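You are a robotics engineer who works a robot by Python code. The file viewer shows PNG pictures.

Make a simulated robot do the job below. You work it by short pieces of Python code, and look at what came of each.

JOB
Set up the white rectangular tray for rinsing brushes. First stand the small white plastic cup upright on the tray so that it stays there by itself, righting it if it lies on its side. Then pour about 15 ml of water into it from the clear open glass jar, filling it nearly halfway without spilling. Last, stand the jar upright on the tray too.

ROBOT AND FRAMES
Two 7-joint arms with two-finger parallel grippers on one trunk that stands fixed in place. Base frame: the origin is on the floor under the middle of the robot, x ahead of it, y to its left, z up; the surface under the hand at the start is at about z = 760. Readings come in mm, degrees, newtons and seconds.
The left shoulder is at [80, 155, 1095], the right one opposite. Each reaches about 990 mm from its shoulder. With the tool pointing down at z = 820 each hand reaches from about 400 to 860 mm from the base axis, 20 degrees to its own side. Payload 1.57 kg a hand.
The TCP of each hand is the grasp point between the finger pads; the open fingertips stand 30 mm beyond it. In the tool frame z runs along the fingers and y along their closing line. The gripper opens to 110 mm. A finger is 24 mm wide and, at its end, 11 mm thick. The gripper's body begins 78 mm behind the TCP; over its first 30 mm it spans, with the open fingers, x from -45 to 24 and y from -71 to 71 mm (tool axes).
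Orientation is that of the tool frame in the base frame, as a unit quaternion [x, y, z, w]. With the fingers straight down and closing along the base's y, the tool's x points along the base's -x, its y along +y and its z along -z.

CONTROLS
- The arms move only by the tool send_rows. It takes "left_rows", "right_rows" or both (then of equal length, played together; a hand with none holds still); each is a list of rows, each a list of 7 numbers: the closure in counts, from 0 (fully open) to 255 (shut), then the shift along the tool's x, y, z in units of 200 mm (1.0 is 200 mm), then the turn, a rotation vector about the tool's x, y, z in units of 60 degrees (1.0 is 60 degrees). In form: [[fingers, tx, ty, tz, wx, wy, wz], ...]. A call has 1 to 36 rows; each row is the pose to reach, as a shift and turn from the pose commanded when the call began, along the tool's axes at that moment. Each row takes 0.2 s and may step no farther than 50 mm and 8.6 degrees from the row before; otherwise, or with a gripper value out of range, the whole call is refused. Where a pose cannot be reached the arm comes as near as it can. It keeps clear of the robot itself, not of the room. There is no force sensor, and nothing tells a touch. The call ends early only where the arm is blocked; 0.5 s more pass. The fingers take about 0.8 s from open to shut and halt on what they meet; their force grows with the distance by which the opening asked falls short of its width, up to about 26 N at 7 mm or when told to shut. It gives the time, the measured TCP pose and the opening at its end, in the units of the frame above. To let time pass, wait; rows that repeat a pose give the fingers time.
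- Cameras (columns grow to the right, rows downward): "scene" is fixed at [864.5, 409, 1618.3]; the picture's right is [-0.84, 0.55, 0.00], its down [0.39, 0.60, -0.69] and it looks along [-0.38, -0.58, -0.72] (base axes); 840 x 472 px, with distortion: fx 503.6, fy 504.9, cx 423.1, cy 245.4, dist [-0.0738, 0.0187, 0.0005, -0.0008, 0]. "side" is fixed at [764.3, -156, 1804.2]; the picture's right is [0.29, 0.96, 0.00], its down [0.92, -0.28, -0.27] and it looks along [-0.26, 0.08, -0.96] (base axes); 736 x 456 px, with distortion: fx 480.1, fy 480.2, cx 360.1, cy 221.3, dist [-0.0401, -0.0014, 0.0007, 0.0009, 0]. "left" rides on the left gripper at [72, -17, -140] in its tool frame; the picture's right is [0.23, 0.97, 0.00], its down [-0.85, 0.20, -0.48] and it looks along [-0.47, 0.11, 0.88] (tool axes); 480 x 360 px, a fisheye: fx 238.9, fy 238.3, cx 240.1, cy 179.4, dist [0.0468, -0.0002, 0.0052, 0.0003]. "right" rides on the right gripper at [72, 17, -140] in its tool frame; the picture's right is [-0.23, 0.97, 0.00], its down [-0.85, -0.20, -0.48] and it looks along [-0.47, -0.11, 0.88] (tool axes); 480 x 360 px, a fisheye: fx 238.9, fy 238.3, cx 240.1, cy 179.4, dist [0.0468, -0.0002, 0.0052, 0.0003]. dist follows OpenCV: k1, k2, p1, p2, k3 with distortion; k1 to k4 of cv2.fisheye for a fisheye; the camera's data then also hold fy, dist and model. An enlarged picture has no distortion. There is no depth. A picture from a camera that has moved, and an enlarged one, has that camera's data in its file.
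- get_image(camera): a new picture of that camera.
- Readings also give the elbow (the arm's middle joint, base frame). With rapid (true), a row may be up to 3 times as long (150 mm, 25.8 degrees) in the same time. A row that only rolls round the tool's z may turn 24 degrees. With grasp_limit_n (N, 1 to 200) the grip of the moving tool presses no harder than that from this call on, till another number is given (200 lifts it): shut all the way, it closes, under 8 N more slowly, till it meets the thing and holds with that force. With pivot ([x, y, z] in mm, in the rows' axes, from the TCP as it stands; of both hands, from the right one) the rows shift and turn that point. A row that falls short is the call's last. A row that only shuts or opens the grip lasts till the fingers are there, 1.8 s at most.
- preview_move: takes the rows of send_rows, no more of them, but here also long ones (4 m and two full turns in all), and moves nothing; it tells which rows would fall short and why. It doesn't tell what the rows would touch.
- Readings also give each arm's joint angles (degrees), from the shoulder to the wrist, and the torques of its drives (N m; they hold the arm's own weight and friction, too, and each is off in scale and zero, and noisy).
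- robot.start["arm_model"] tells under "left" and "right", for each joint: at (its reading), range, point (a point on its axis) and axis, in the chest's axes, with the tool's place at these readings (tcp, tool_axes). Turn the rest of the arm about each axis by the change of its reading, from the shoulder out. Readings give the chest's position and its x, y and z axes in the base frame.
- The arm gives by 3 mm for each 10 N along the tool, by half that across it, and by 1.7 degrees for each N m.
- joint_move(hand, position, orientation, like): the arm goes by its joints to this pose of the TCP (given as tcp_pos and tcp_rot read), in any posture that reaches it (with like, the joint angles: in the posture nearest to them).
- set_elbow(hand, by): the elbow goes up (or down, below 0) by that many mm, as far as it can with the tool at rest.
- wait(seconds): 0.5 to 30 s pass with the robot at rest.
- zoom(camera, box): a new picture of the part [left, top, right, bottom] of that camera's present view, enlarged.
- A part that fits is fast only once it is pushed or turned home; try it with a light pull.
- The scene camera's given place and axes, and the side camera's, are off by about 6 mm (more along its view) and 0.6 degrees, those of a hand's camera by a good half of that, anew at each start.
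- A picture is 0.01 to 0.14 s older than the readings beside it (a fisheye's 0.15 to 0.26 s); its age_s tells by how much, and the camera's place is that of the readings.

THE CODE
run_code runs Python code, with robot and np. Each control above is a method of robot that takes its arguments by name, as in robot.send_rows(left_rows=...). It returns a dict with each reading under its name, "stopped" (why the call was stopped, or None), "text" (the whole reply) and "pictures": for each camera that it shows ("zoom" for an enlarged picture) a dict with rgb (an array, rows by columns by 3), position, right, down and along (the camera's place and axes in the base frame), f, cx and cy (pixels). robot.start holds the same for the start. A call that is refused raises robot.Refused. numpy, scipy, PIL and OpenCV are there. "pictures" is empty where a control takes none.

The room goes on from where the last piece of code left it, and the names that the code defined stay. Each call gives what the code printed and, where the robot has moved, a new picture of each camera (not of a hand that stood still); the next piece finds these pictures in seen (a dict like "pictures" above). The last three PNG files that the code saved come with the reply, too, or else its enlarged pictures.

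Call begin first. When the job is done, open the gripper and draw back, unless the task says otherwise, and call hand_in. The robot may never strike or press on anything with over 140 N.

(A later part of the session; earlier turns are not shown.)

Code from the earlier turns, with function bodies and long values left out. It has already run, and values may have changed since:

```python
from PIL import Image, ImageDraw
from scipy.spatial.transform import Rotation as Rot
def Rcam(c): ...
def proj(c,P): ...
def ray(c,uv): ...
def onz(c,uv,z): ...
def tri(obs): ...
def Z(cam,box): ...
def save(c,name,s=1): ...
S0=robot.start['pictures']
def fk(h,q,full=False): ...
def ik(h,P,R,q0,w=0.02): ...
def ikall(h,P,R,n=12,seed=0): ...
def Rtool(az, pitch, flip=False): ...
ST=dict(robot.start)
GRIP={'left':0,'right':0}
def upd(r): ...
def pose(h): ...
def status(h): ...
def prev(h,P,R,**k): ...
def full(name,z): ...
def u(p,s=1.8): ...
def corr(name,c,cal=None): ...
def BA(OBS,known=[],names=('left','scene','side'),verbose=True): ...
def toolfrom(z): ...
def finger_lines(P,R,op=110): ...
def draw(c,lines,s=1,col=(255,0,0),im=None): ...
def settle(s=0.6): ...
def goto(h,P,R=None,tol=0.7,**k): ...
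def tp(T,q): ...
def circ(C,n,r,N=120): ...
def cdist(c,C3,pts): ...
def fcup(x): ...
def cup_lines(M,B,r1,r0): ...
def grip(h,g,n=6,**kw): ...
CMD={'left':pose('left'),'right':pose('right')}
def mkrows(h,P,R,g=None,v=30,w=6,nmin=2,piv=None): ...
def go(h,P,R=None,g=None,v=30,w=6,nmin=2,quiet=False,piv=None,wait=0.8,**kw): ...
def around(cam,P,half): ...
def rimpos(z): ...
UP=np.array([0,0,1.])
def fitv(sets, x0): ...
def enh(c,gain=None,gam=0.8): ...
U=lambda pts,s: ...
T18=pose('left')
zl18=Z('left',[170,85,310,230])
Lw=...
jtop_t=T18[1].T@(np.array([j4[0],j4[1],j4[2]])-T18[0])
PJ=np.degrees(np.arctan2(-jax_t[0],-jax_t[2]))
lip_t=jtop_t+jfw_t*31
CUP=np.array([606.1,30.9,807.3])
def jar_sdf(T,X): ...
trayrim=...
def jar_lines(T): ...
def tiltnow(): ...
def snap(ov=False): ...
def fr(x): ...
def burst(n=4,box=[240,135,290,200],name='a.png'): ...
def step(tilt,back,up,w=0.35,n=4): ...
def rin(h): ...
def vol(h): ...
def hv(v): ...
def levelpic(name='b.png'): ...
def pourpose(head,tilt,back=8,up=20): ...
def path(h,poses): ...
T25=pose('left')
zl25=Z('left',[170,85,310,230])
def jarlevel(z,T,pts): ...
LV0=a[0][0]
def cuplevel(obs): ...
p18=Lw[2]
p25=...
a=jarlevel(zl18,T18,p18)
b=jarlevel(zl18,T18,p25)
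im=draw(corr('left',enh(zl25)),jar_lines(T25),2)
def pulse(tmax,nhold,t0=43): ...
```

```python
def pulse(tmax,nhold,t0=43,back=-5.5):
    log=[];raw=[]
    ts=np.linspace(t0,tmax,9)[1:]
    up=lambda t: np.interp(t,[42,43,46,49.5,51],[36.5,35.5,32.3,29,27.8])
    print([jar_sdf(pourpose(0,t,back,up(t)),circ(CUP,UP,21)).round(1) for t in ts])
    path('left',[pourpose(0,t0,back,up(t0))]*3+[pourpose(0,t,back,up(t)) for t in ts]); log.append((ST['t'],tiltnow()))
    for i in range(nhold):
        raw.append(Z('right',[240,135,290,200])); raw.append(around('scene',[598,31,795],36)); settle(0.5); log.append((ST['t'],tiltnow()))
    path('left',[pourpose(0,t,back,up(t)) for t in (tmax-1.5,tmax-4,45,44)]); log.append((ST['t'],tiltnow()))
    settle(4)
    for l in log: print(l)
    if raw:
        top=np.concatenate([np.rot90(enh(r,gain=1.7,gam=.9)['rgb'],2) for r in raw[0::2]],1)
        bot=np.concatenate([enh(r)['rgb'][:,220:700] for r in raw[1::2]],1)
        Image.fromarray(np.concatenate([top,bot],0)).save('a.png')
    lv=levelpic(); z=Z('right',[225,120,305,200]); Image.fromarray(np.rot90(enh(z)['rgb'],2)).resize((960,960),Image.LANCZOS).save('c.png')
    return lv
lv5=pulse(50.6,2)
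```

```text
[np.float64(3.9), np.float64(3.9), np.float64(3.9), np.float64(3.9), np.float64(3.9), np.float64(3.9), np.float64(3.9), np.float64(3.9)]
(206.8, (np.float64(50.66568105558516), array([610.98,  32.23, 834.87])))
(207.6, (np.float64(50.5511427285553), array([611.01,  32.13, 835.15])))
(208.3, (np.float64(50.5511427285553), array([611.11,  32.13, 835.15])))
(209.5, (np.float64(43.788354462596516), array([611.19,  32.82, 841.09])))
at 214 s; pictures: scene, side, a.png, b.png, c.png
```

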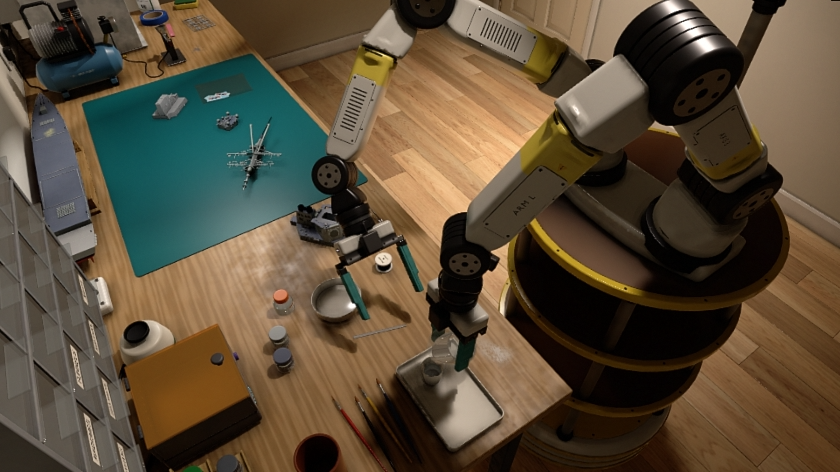

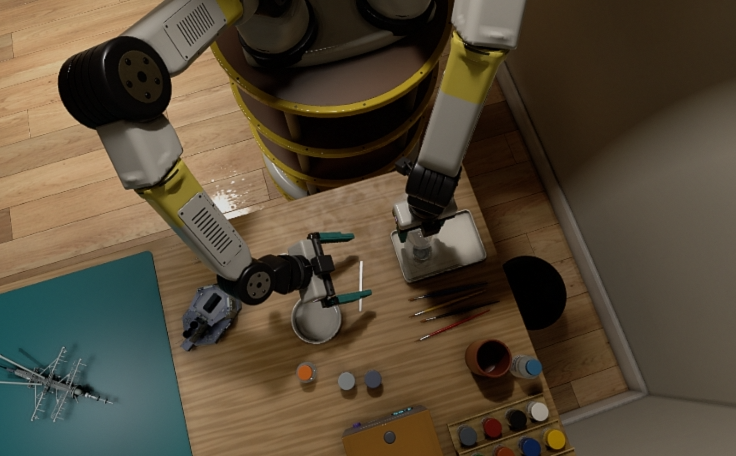

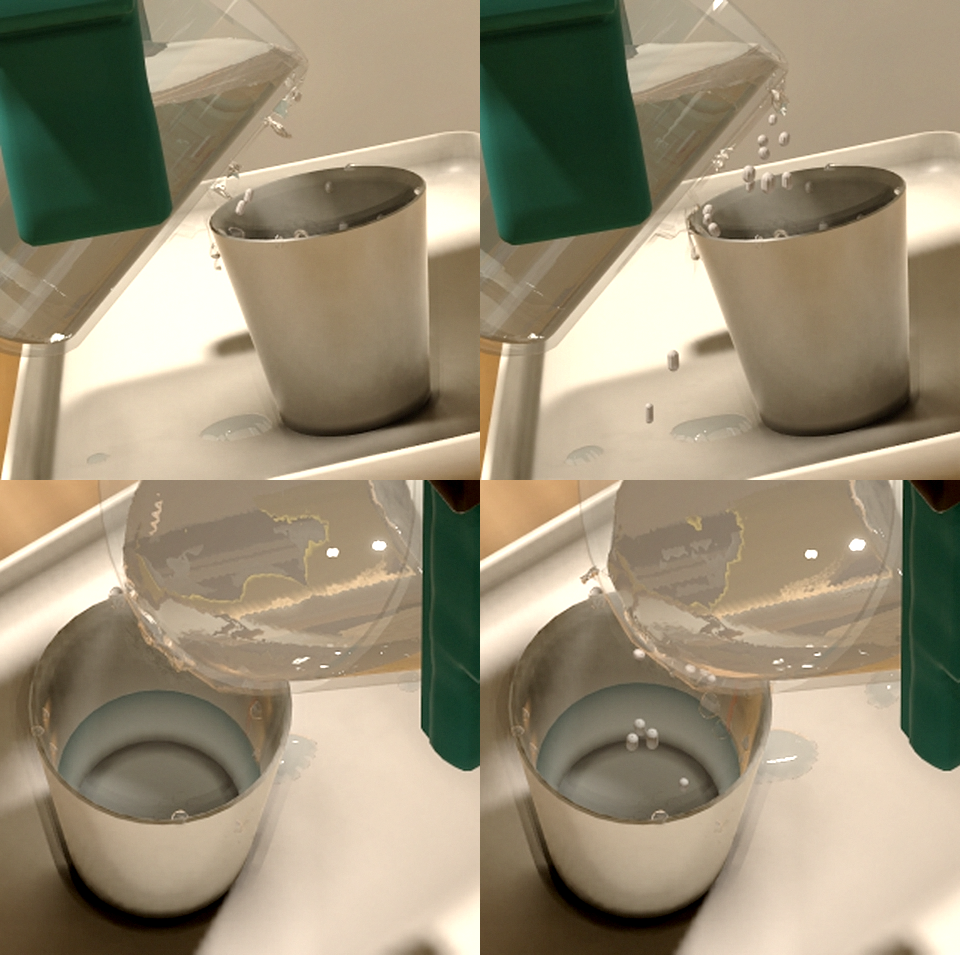

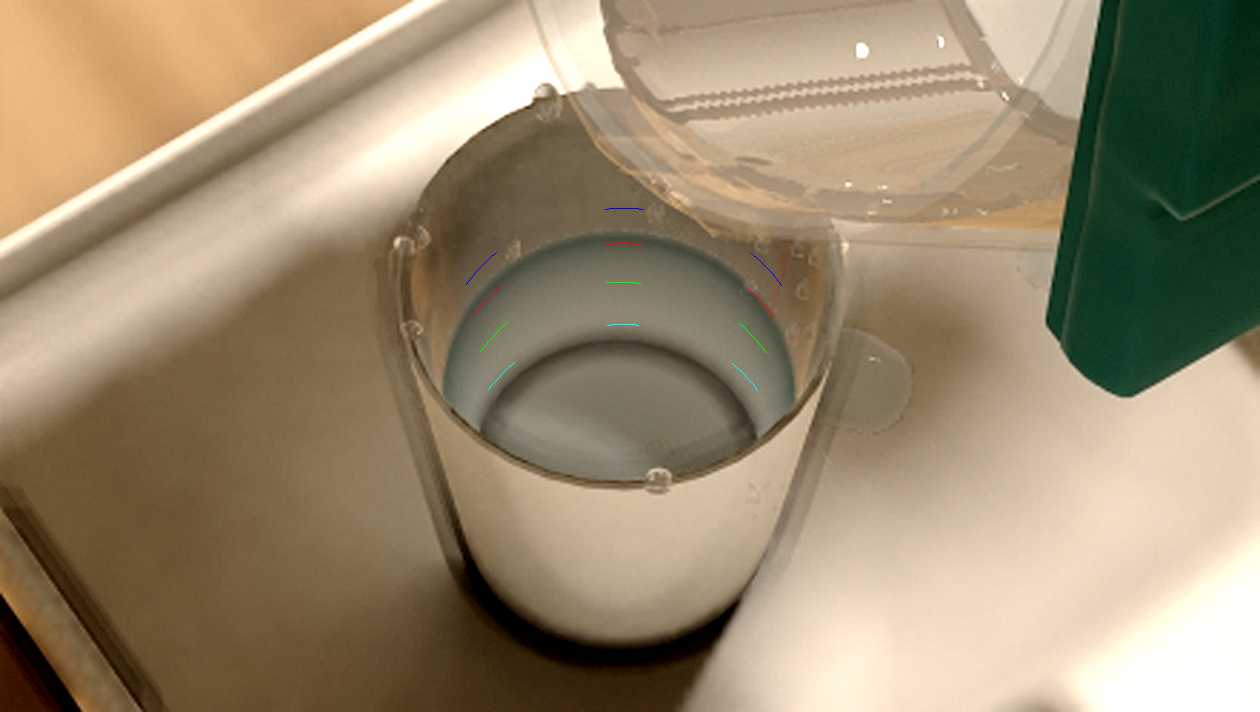

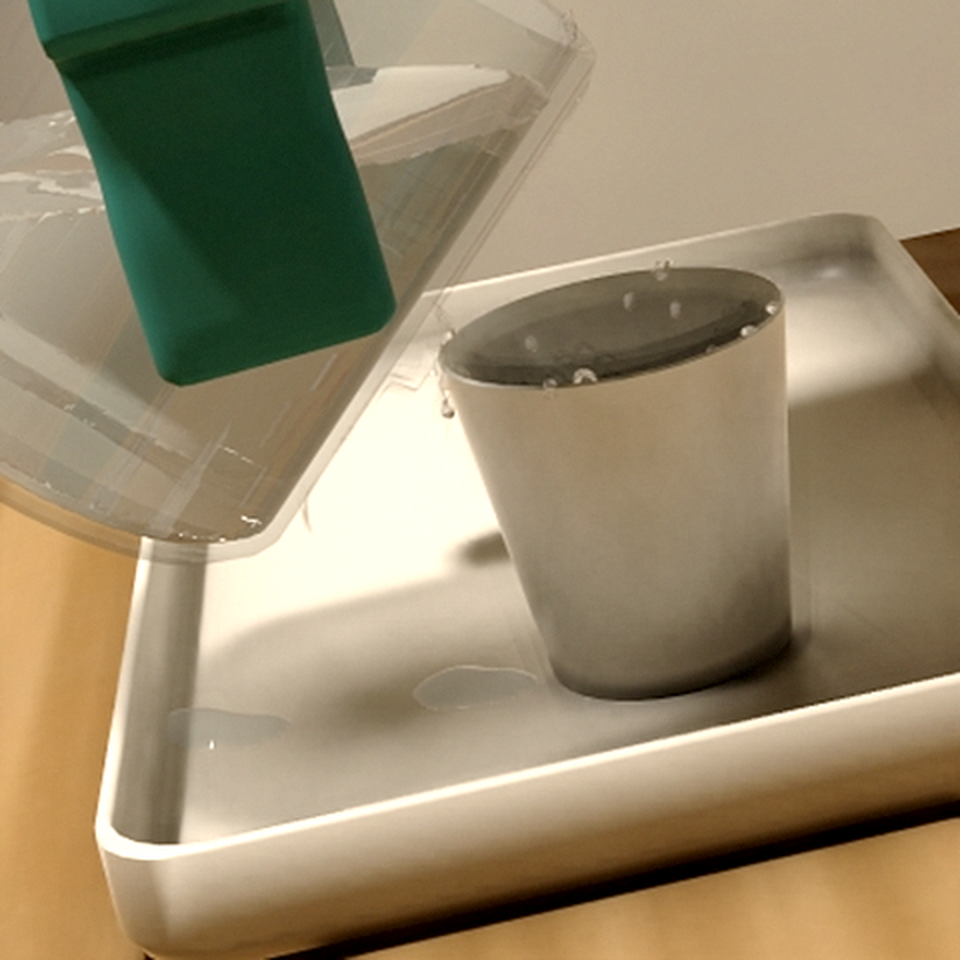

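```python
go('left',*pourpose(0,33,3,52),v=3,w=1,piv=lip_t,wait=0,quiet=True)
go('left',*pourpose(0,20,0,80),v=5,w=1.5,piv=lip_t,wait=0.5,quiet=True)
go('right',(590,-260,1000),Rtool(90,25),v=25,wait=0,quiet=True)
go('right',(523,-298,1180),Rtool(0,0),wait=0)
RP=Rtool(0,PJ)
def jarpose(x,y,zb): return np.array([x,y,zb+70.])-RP@jtop_t,RP
prev('left',*jarpose(601,60,838),v=5,w=1.5)
go('left',*jarpose(601,60,838),v=5,w=1.5,wait=0,quiet=True)
go('left',*jarpose(601,118,835),v=6,wait=4)
T27=pose('left'); zl27=Z('left',[170,85,310,230]); save(enh(zl27),'a.png',2)
lv6=levelpic(); zd27=around('side',[600,75,790],70)
draw(corr('side',enh(zd27)),[circ([601,118,765],UP,32),trayrim],1.5).save('c.png')
```

```text
right t 228.9 P [ 519.5 -296.3 1180.7] z [ 0. -0. -1.] y [0. 1. 0.] open 110.1 q [ 9.  8. -2. 94. -9. 76. -9.] elb [ 175. -232. 1472.] stopped None
   err [-3.5  1.7  0.7] [ 0.   -0.23 -0.11]
every row is in reach
left t 240.8 P [591.4 116.3 881.5] z [ 0.75  0.01 -0.66] y [-0.    1.    0.01] open 62.6 q [-55.  59. -58. 139. -21. -48.  50.] elb [ 307.  -75. 1320.] stopped None
   err [-2.35 -1.4  -0.7 ] [ 0.36 -0.27  0.04]
at 241 s; pictures: scene, right, left, side, a.png, b.png, c.png
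```

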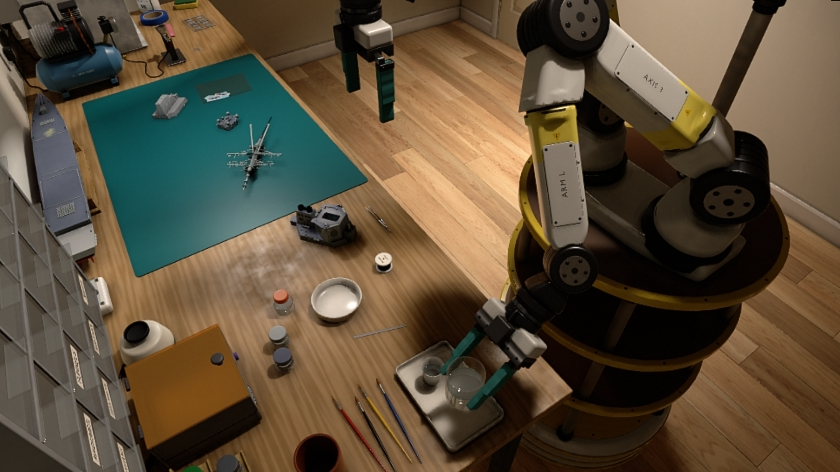

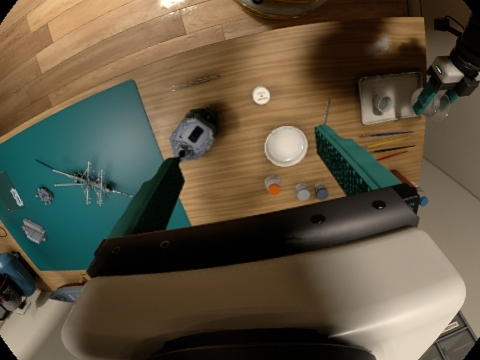

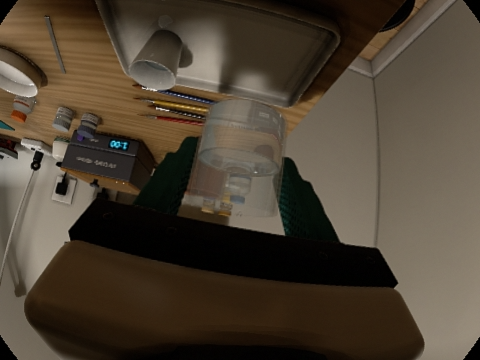

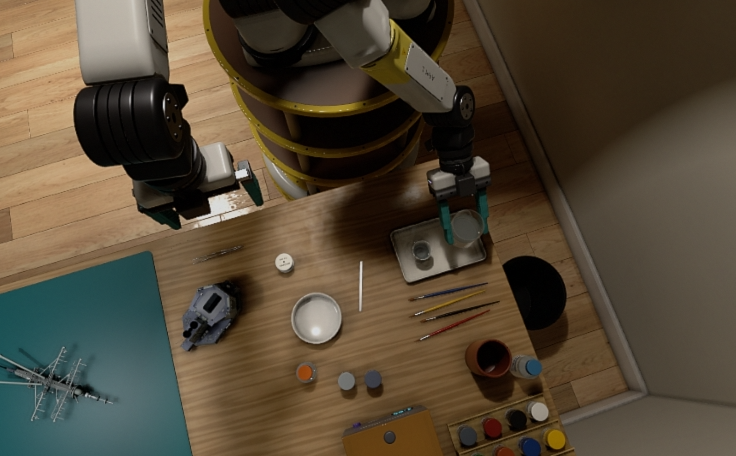

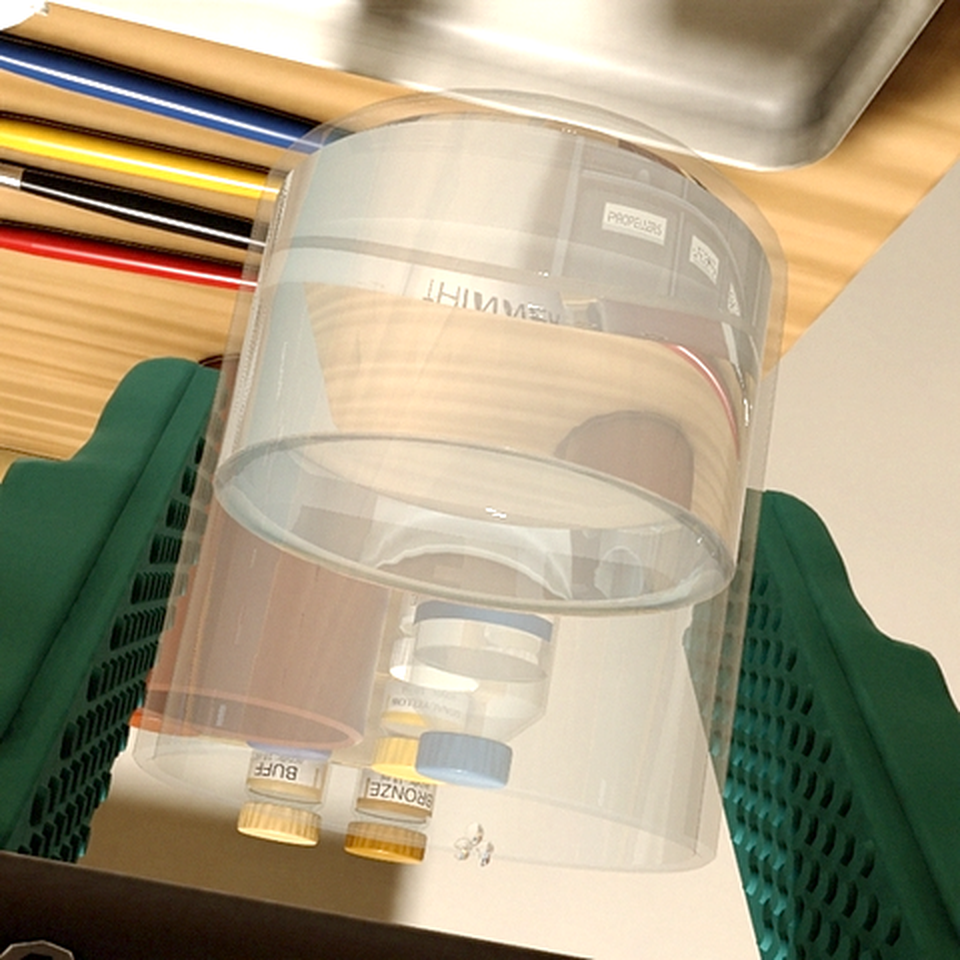

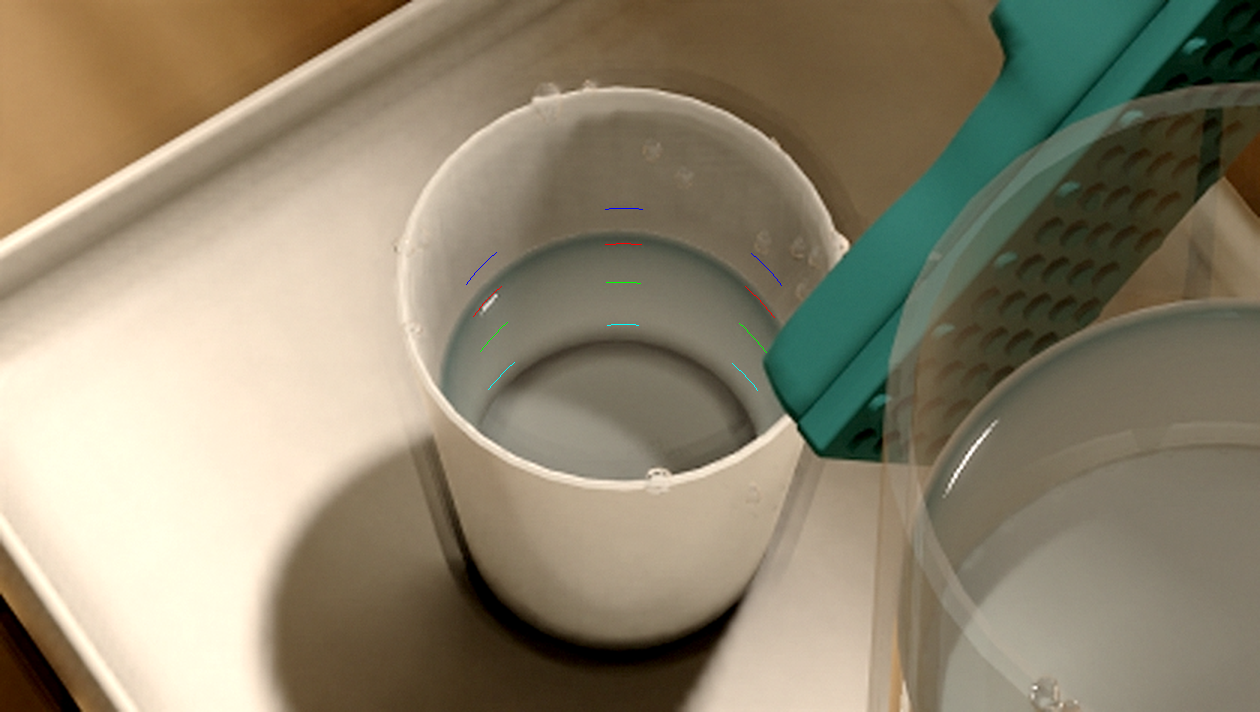

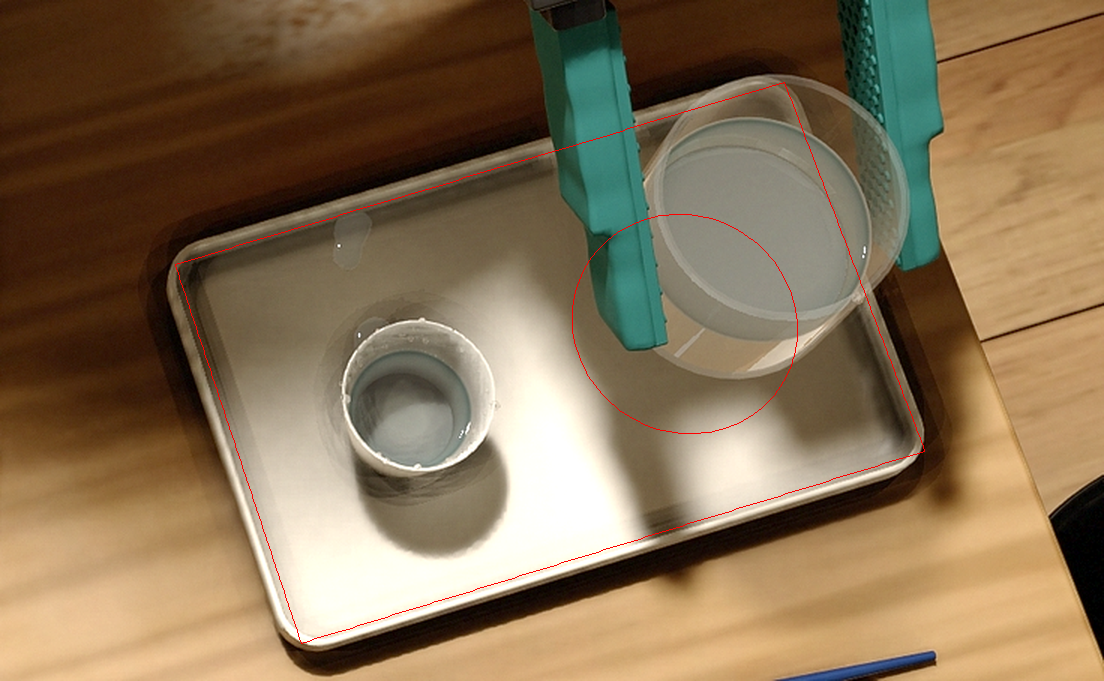

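```python
p27=U([(217,485),(252,450),(320,434),(420,438),(530,457),(630,488),(700,530),(736,578),(700,604),(600,613),(480,600),(350,571),(250,527)],2)
b=jarlevel(zl18,T18,p27); print('jar lost',(b[0][0]-LV0)*np.pi*29.76**2/1000)
print('cup',cuplevel([('scene',lv6,U([(441,385),(465,315),(525,260),(620,232),(700,249),(765,303)],1.5))]))
P,R=jarpose(602,119,775); print(P)
go('left',P,R,v=5,wait=1.5); print(ST['left_joint torques'])
for i in range(3):
    go('left',CMD['left'][0]+[0,0,-2],nmin=3,wait=1.0,quiet=True); print(CMD['left'][0][2].round(1),pose('left')[0],ST['left_joint torques'])
zl28=Z('left',[170,70,310,200]); save(enh(zl28),'a.png',2); zs28=around('scene',[602,119,790],50); save(enh(zs28),'b.png',1.3)
```

```text
jar lost 16.78978155223221
cup (np.float64(20.905228348339556), np.float64(16.32163824934885), np.float64(0.236870288612527))
[594.75 118.7  822.2 ]
left t 246.3 P [593.5 117.9 823. ] z [ 0.75  0.01 -0.66] y [-0.    1.    0.01] open 62.6 q [-50.  68. -52. 136. -14. -54.  50.] elb [ 340.  -91. 1258.] stopped None
   err [-1.25 -0.8   0.8 ] [ 0.36 -0.27  0.04]
[-1.81, -20.72, -8.1, -2.13, 0.86, -0.89, -0.09]
820.2 [594.  119.  820.9] [-2.25, -20.72, -7.74, -1.84, 0.79, -0.95, -0.1]
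818.2 [593.3 117.9 817.8] [-1.87, -21.5, -7.48, -1.32, 0.81, -0.89, -0.13]
816.2 [592.9 119.1 815.6] [-1.94, -20.93, -7.58, -1.22, 0.78, -0.9, -0.05]
at 252 s; pictures: scene, left, side, a.png, b.png
```

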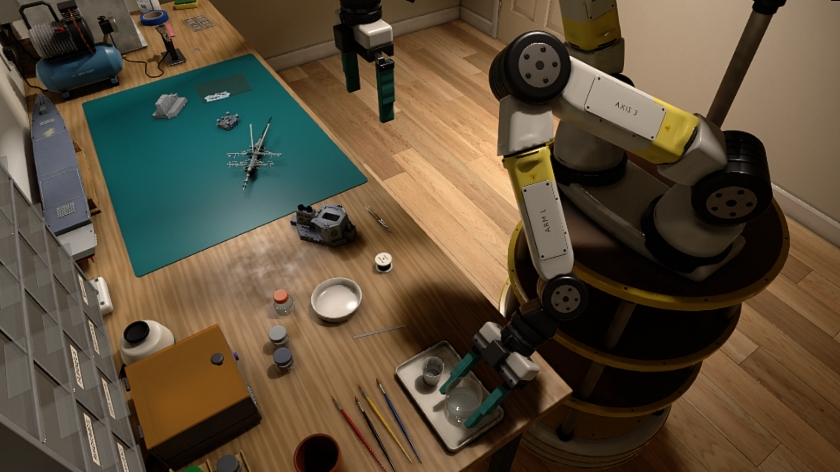

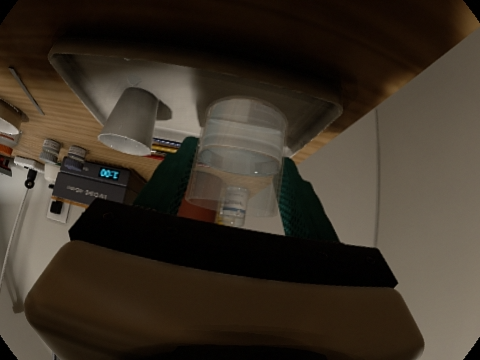

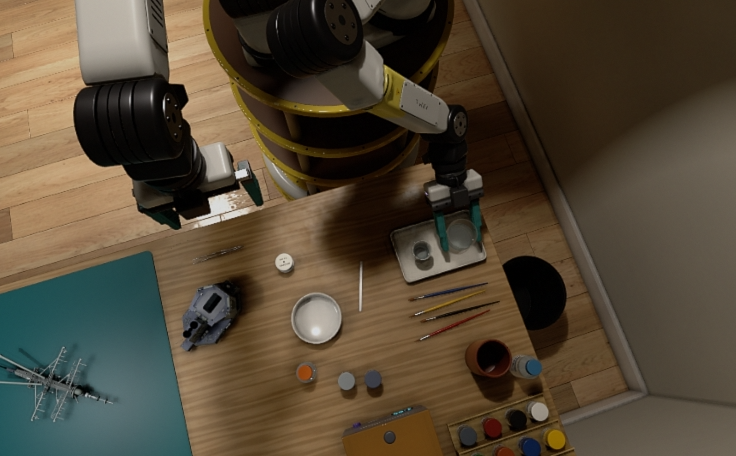

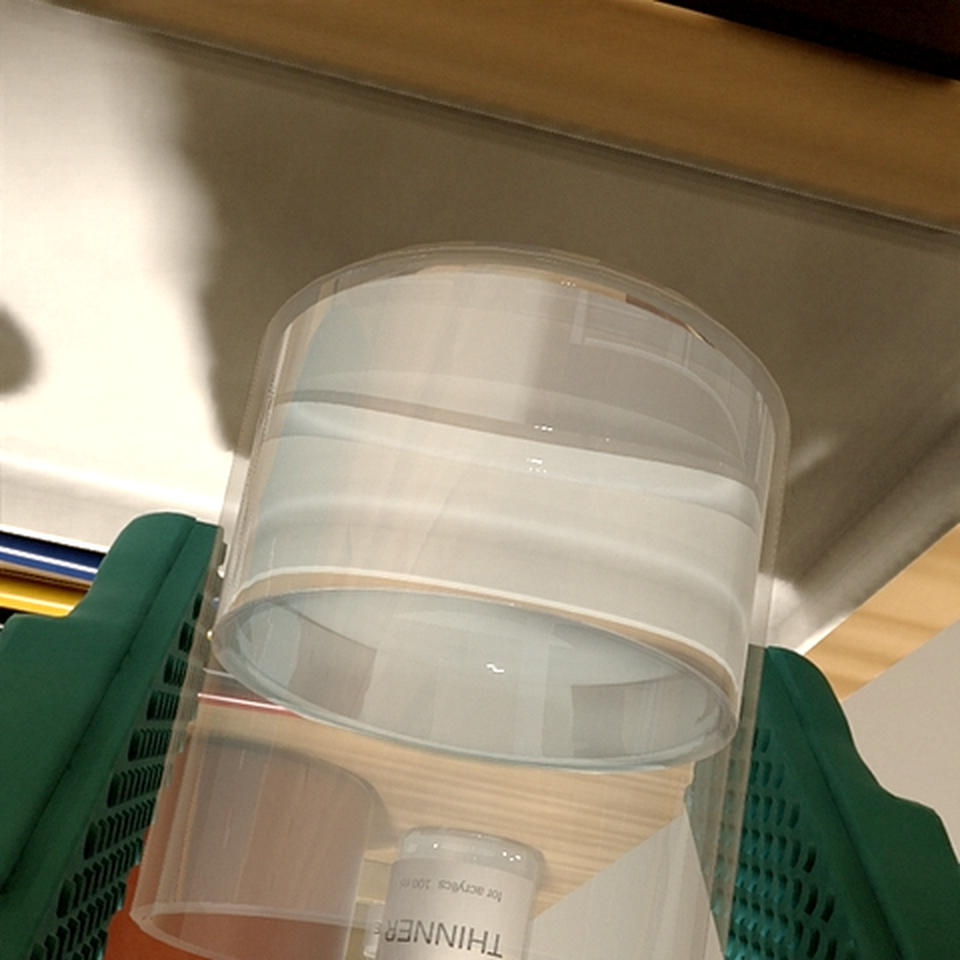

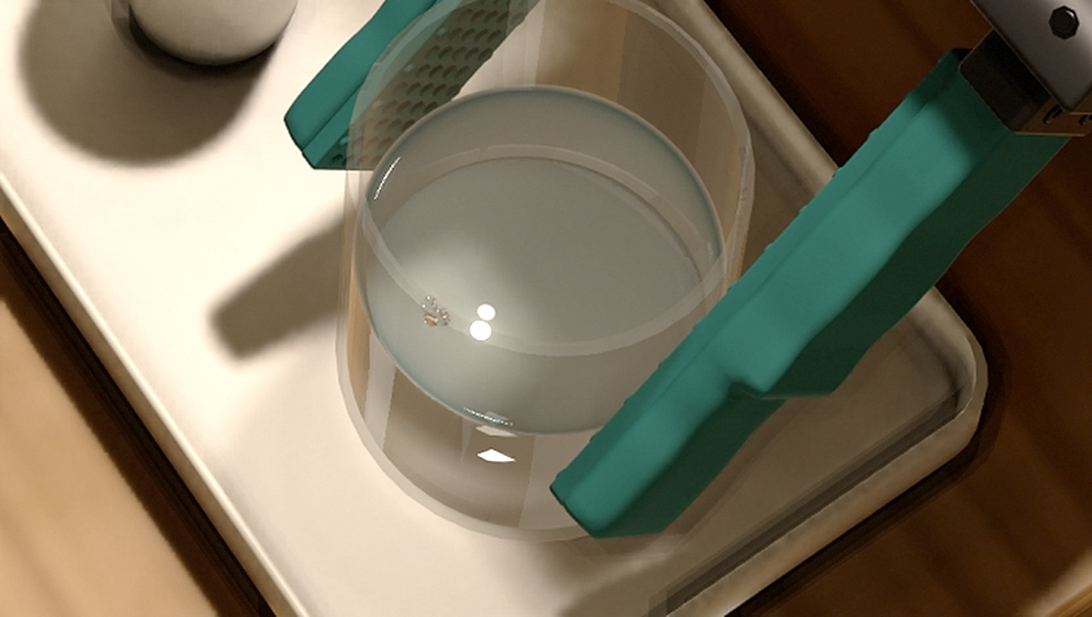

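```python
for i in range(5):
    go('left',CMD['left'][0]+[0,0,-1.2],nmin=3,wait=1.0,quiet=True); tq=ST['left_joint torques']; print(CMD['left'][0][2].round(1),pose('left')[0],tq)
    if tq[5]>-0.65: break
zl28=Z('left',[170,70,310,200]); save(enh(zl28),'a.png',2); zs28=around('scene',[602,119,790],50); save(enh(zs28),'b.png',1.3)
```

```text
815.0 [594.6 118.2 816.3] [-1.7, -20.79, -6.9, -1.2, 0.58, -0.73, -0.07]
813.8 [594.2 118.3 816.2] [-1.52, -18.57, -5.31, -0.64, -0.1, -0.14, -0.12]
at 255 s; pictures: scene, side, a.png, b.png
```

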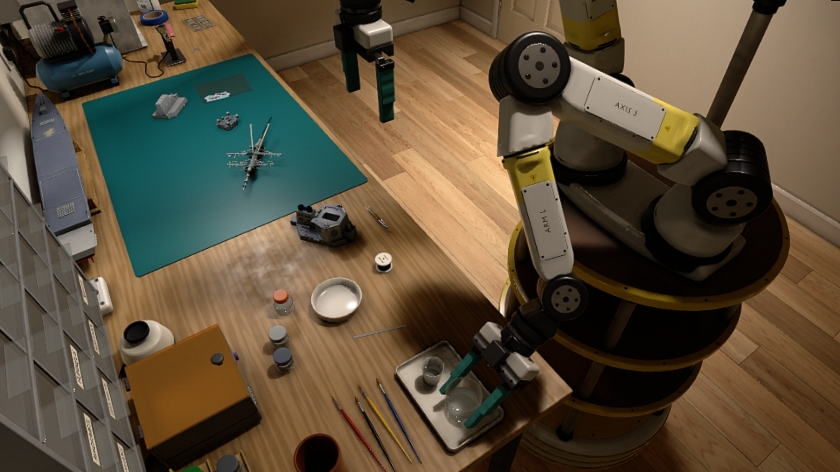

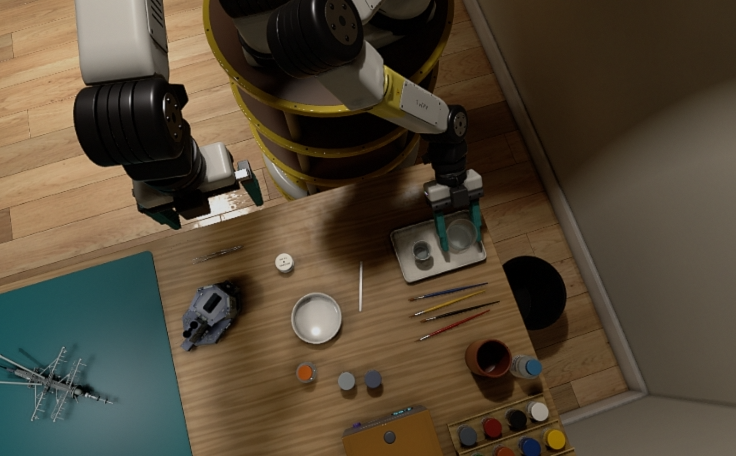

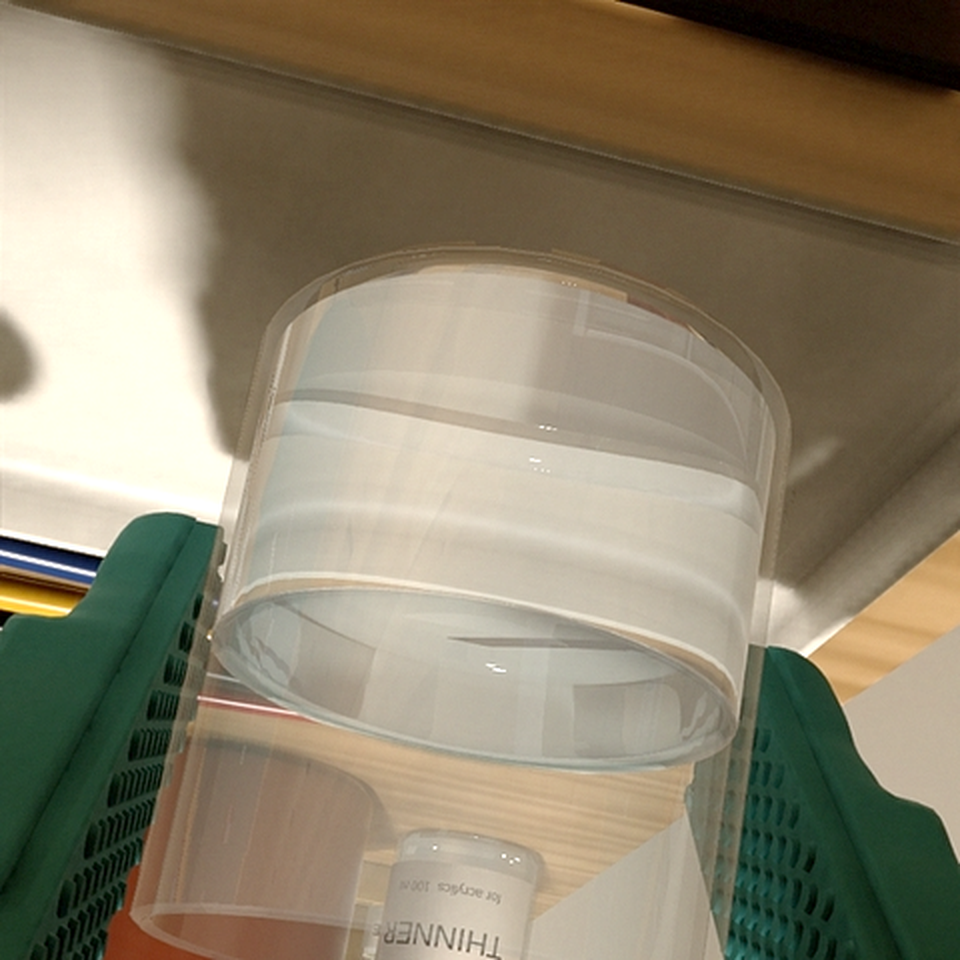

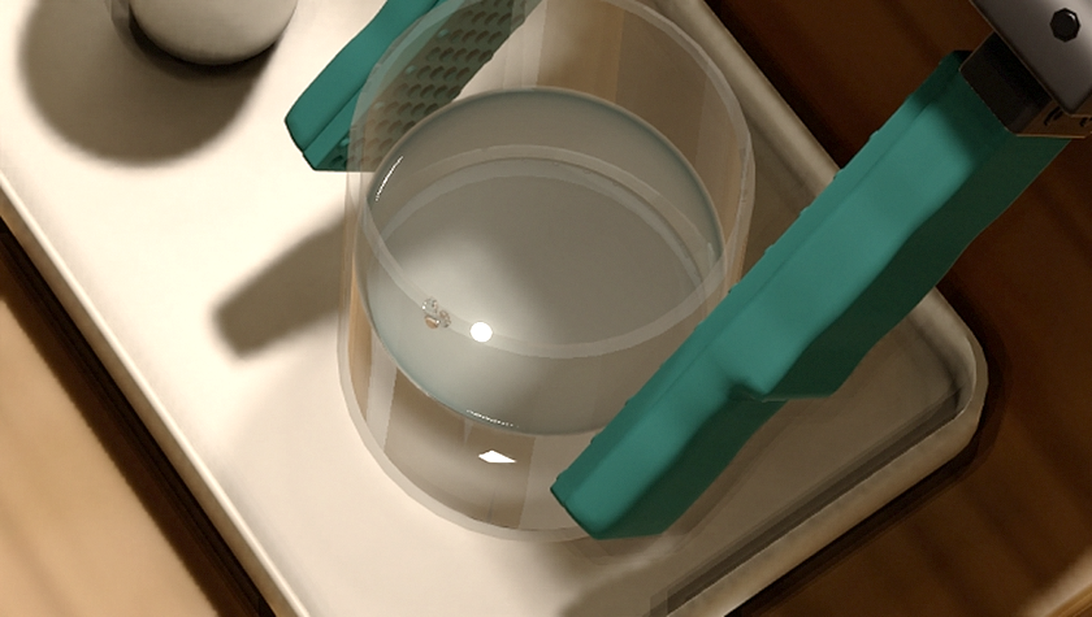

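```python
go('left',CMD['left'][0]+[0,0,0.8],nmin=2,wait=0.5,quiet=True)
r=upd(robot.send_rows(left_rows=[[g,0,0,0,0,0,0] for g in (120,110,100,90,80,70,70,70)])); GRIP['left']=70; settle(0.8); status('left')
assert ST['left_opening']>76
go('left',CMD['left'][0]+[-22,0,30],v=5,wait=0,quiet=True)
go('left',CMD['left'][0]+[-25,0,70],v=12,wait=0.5)
zl29=Z('left',[60,20,340,200]); zs29=around('scene',[602,75,790],85); zd29=around('side',[602,75,790],68)
```

```text
left t 259.3 P [594.9 117.1 815.4] z [ 0.75  0.   -0.67] y [0.   1.   0.01] open 79.7 q [-50.  70. -52. 136. -13. -55.  51.] elb [ 343.  -93. 1247.] stopped None
left t 265.0 P [547.7 119.1 915.1] z [ 0.75  0.   -0.67] y [0.   1.   0.01] open 79.7 q [-60.  53. -62. 147. -22. -49.  48.] elb [ 266.  -70. 1359.] stopped None
   err [-0.05  0.4   0.5 ] [ 0.3  -0.12 -0.12]
at 265 s; pictures: scene, left, side, 303_zoom.png, 304_zoom.png, 305_zoom.png
```

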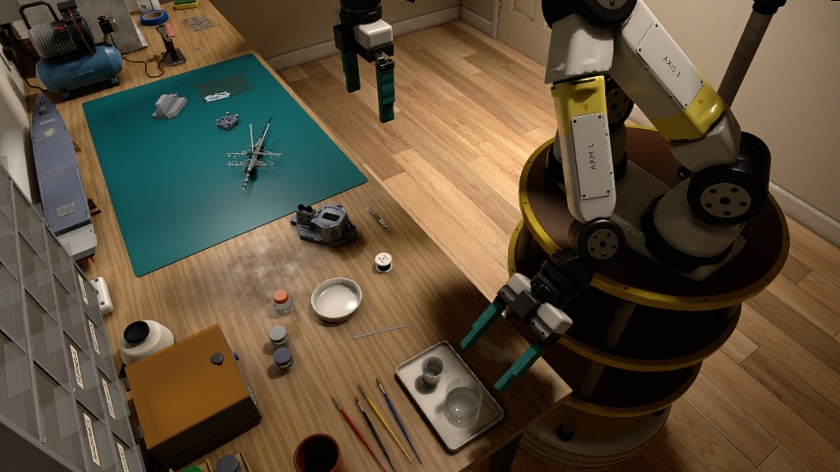

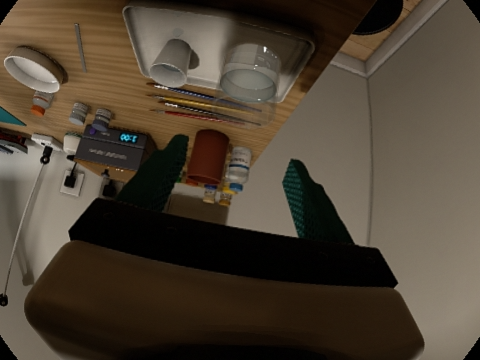

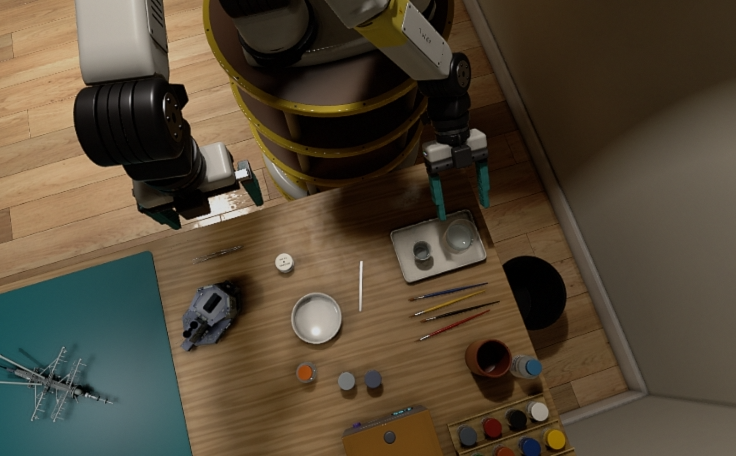

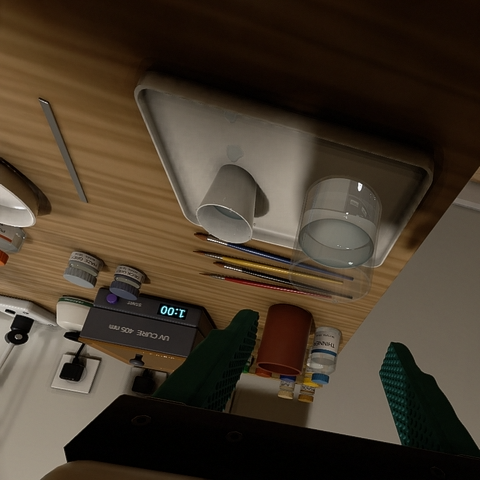

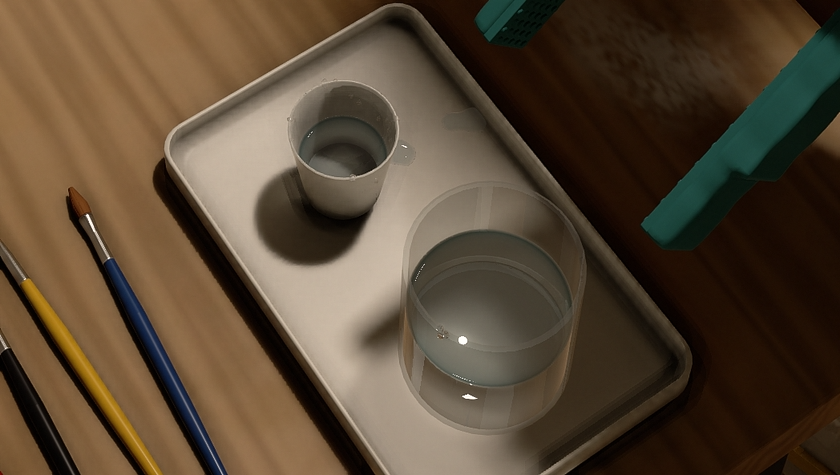

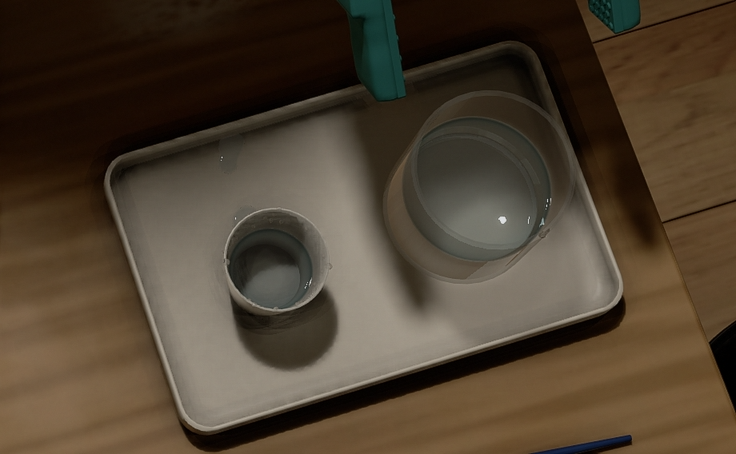

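```python
prev('left',(540,150,1130),Rtool(0,0),v=20,w=4)
go('left',(540,150,1130),Rtool(0,0),g=0,v=20,w=4,wait=3)
f=robot.get_image(camera='scene')['pictures']['scene']
Image.fromarray(np.concatenate([S0['scene']['rgb'][180:,100:600],f['rgb'][180:,100:600]],1)).resize((1500,438),Image.LANCZOS).save('a.png')
levelpic(); save(enh(around('side',[595,75,780],75)),'c.png',1.5)
```

```text
every row is in reach
left t 272.3 P [ 537.9  149.  1130.5] z [ 0.01  0.   -1.  ] y [-0.  1.  0.] open 109.5 q [ -7.  12.  -0. 101. -10.  68.  10.] elb [ 200.  202. 1466.] stopped None
   err [-2.1 -1.   0.5] [ 0.11 -0.34  0.11]
at 272 s; pictures: scene, left, side, a.png, b.png, c.png
```

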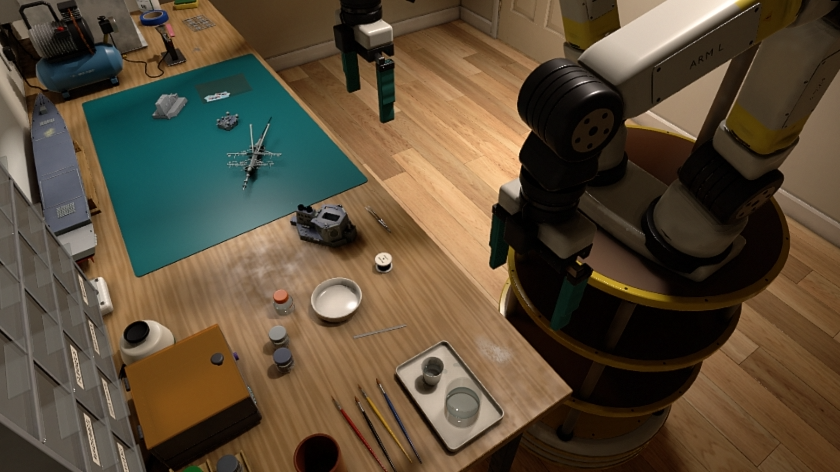

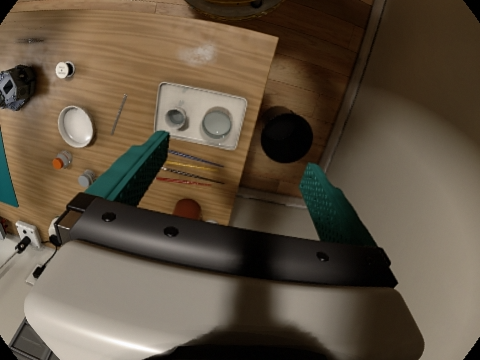

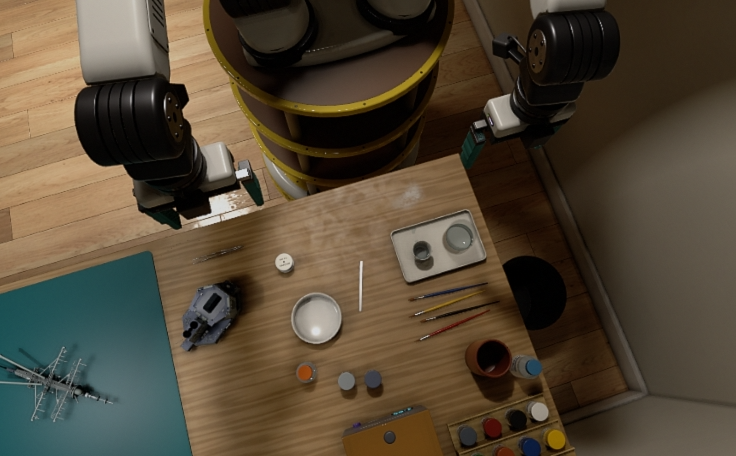

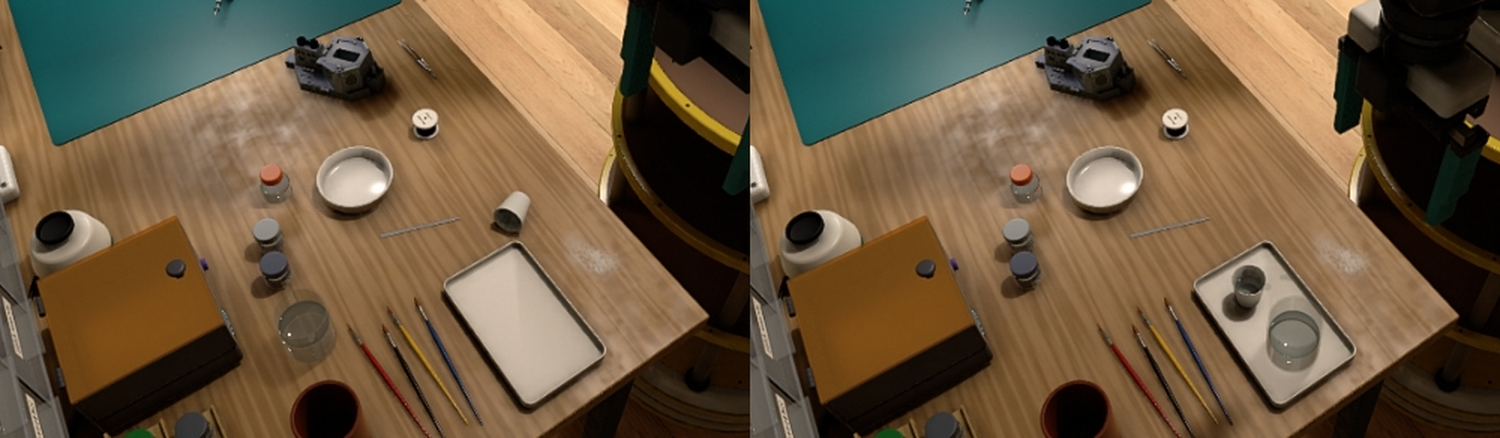

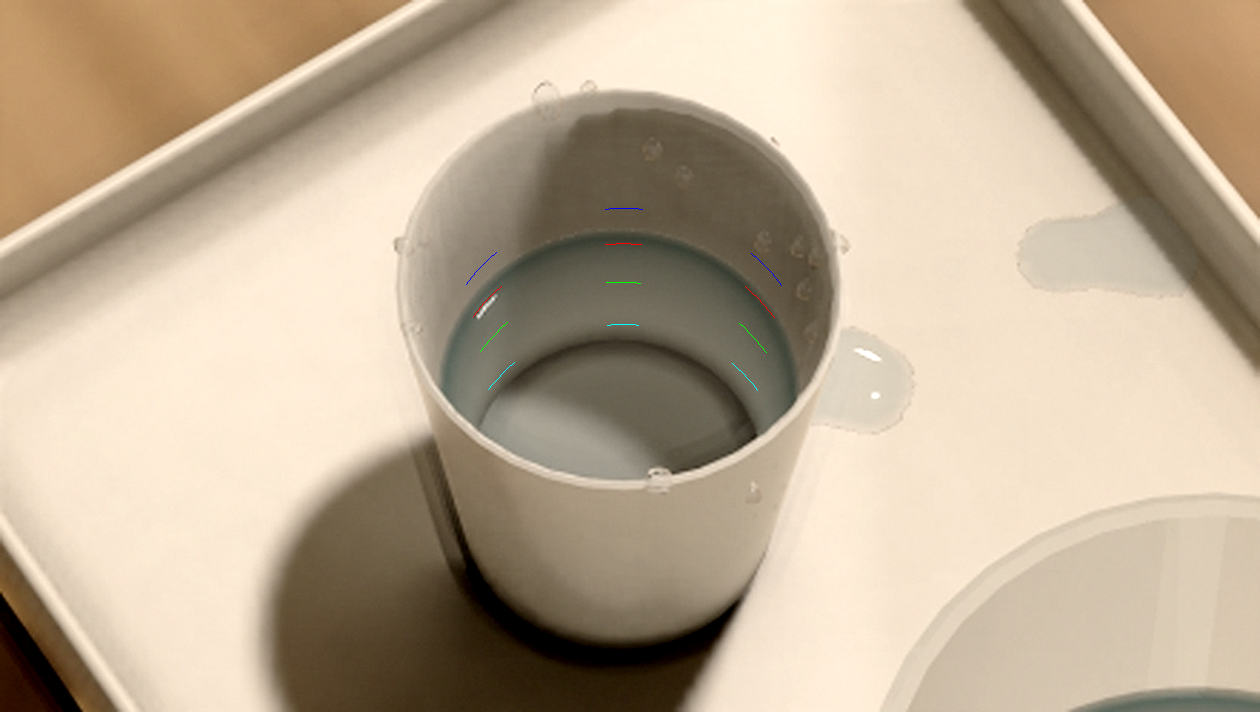

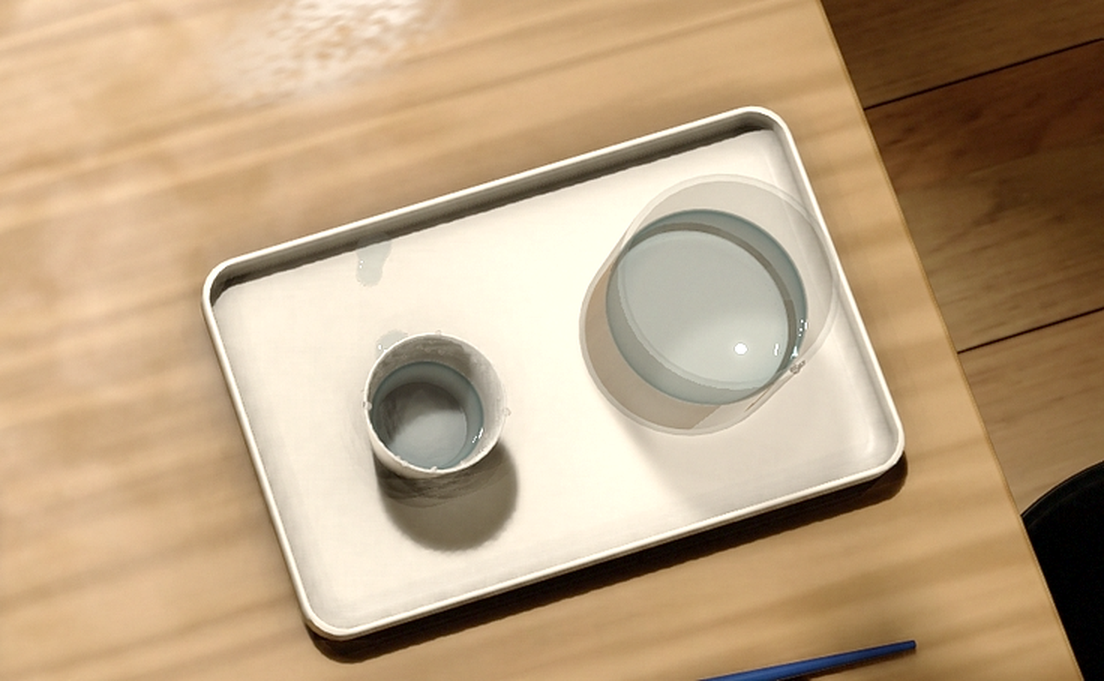

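Request:
hand_in()

```text
Handed in.
```

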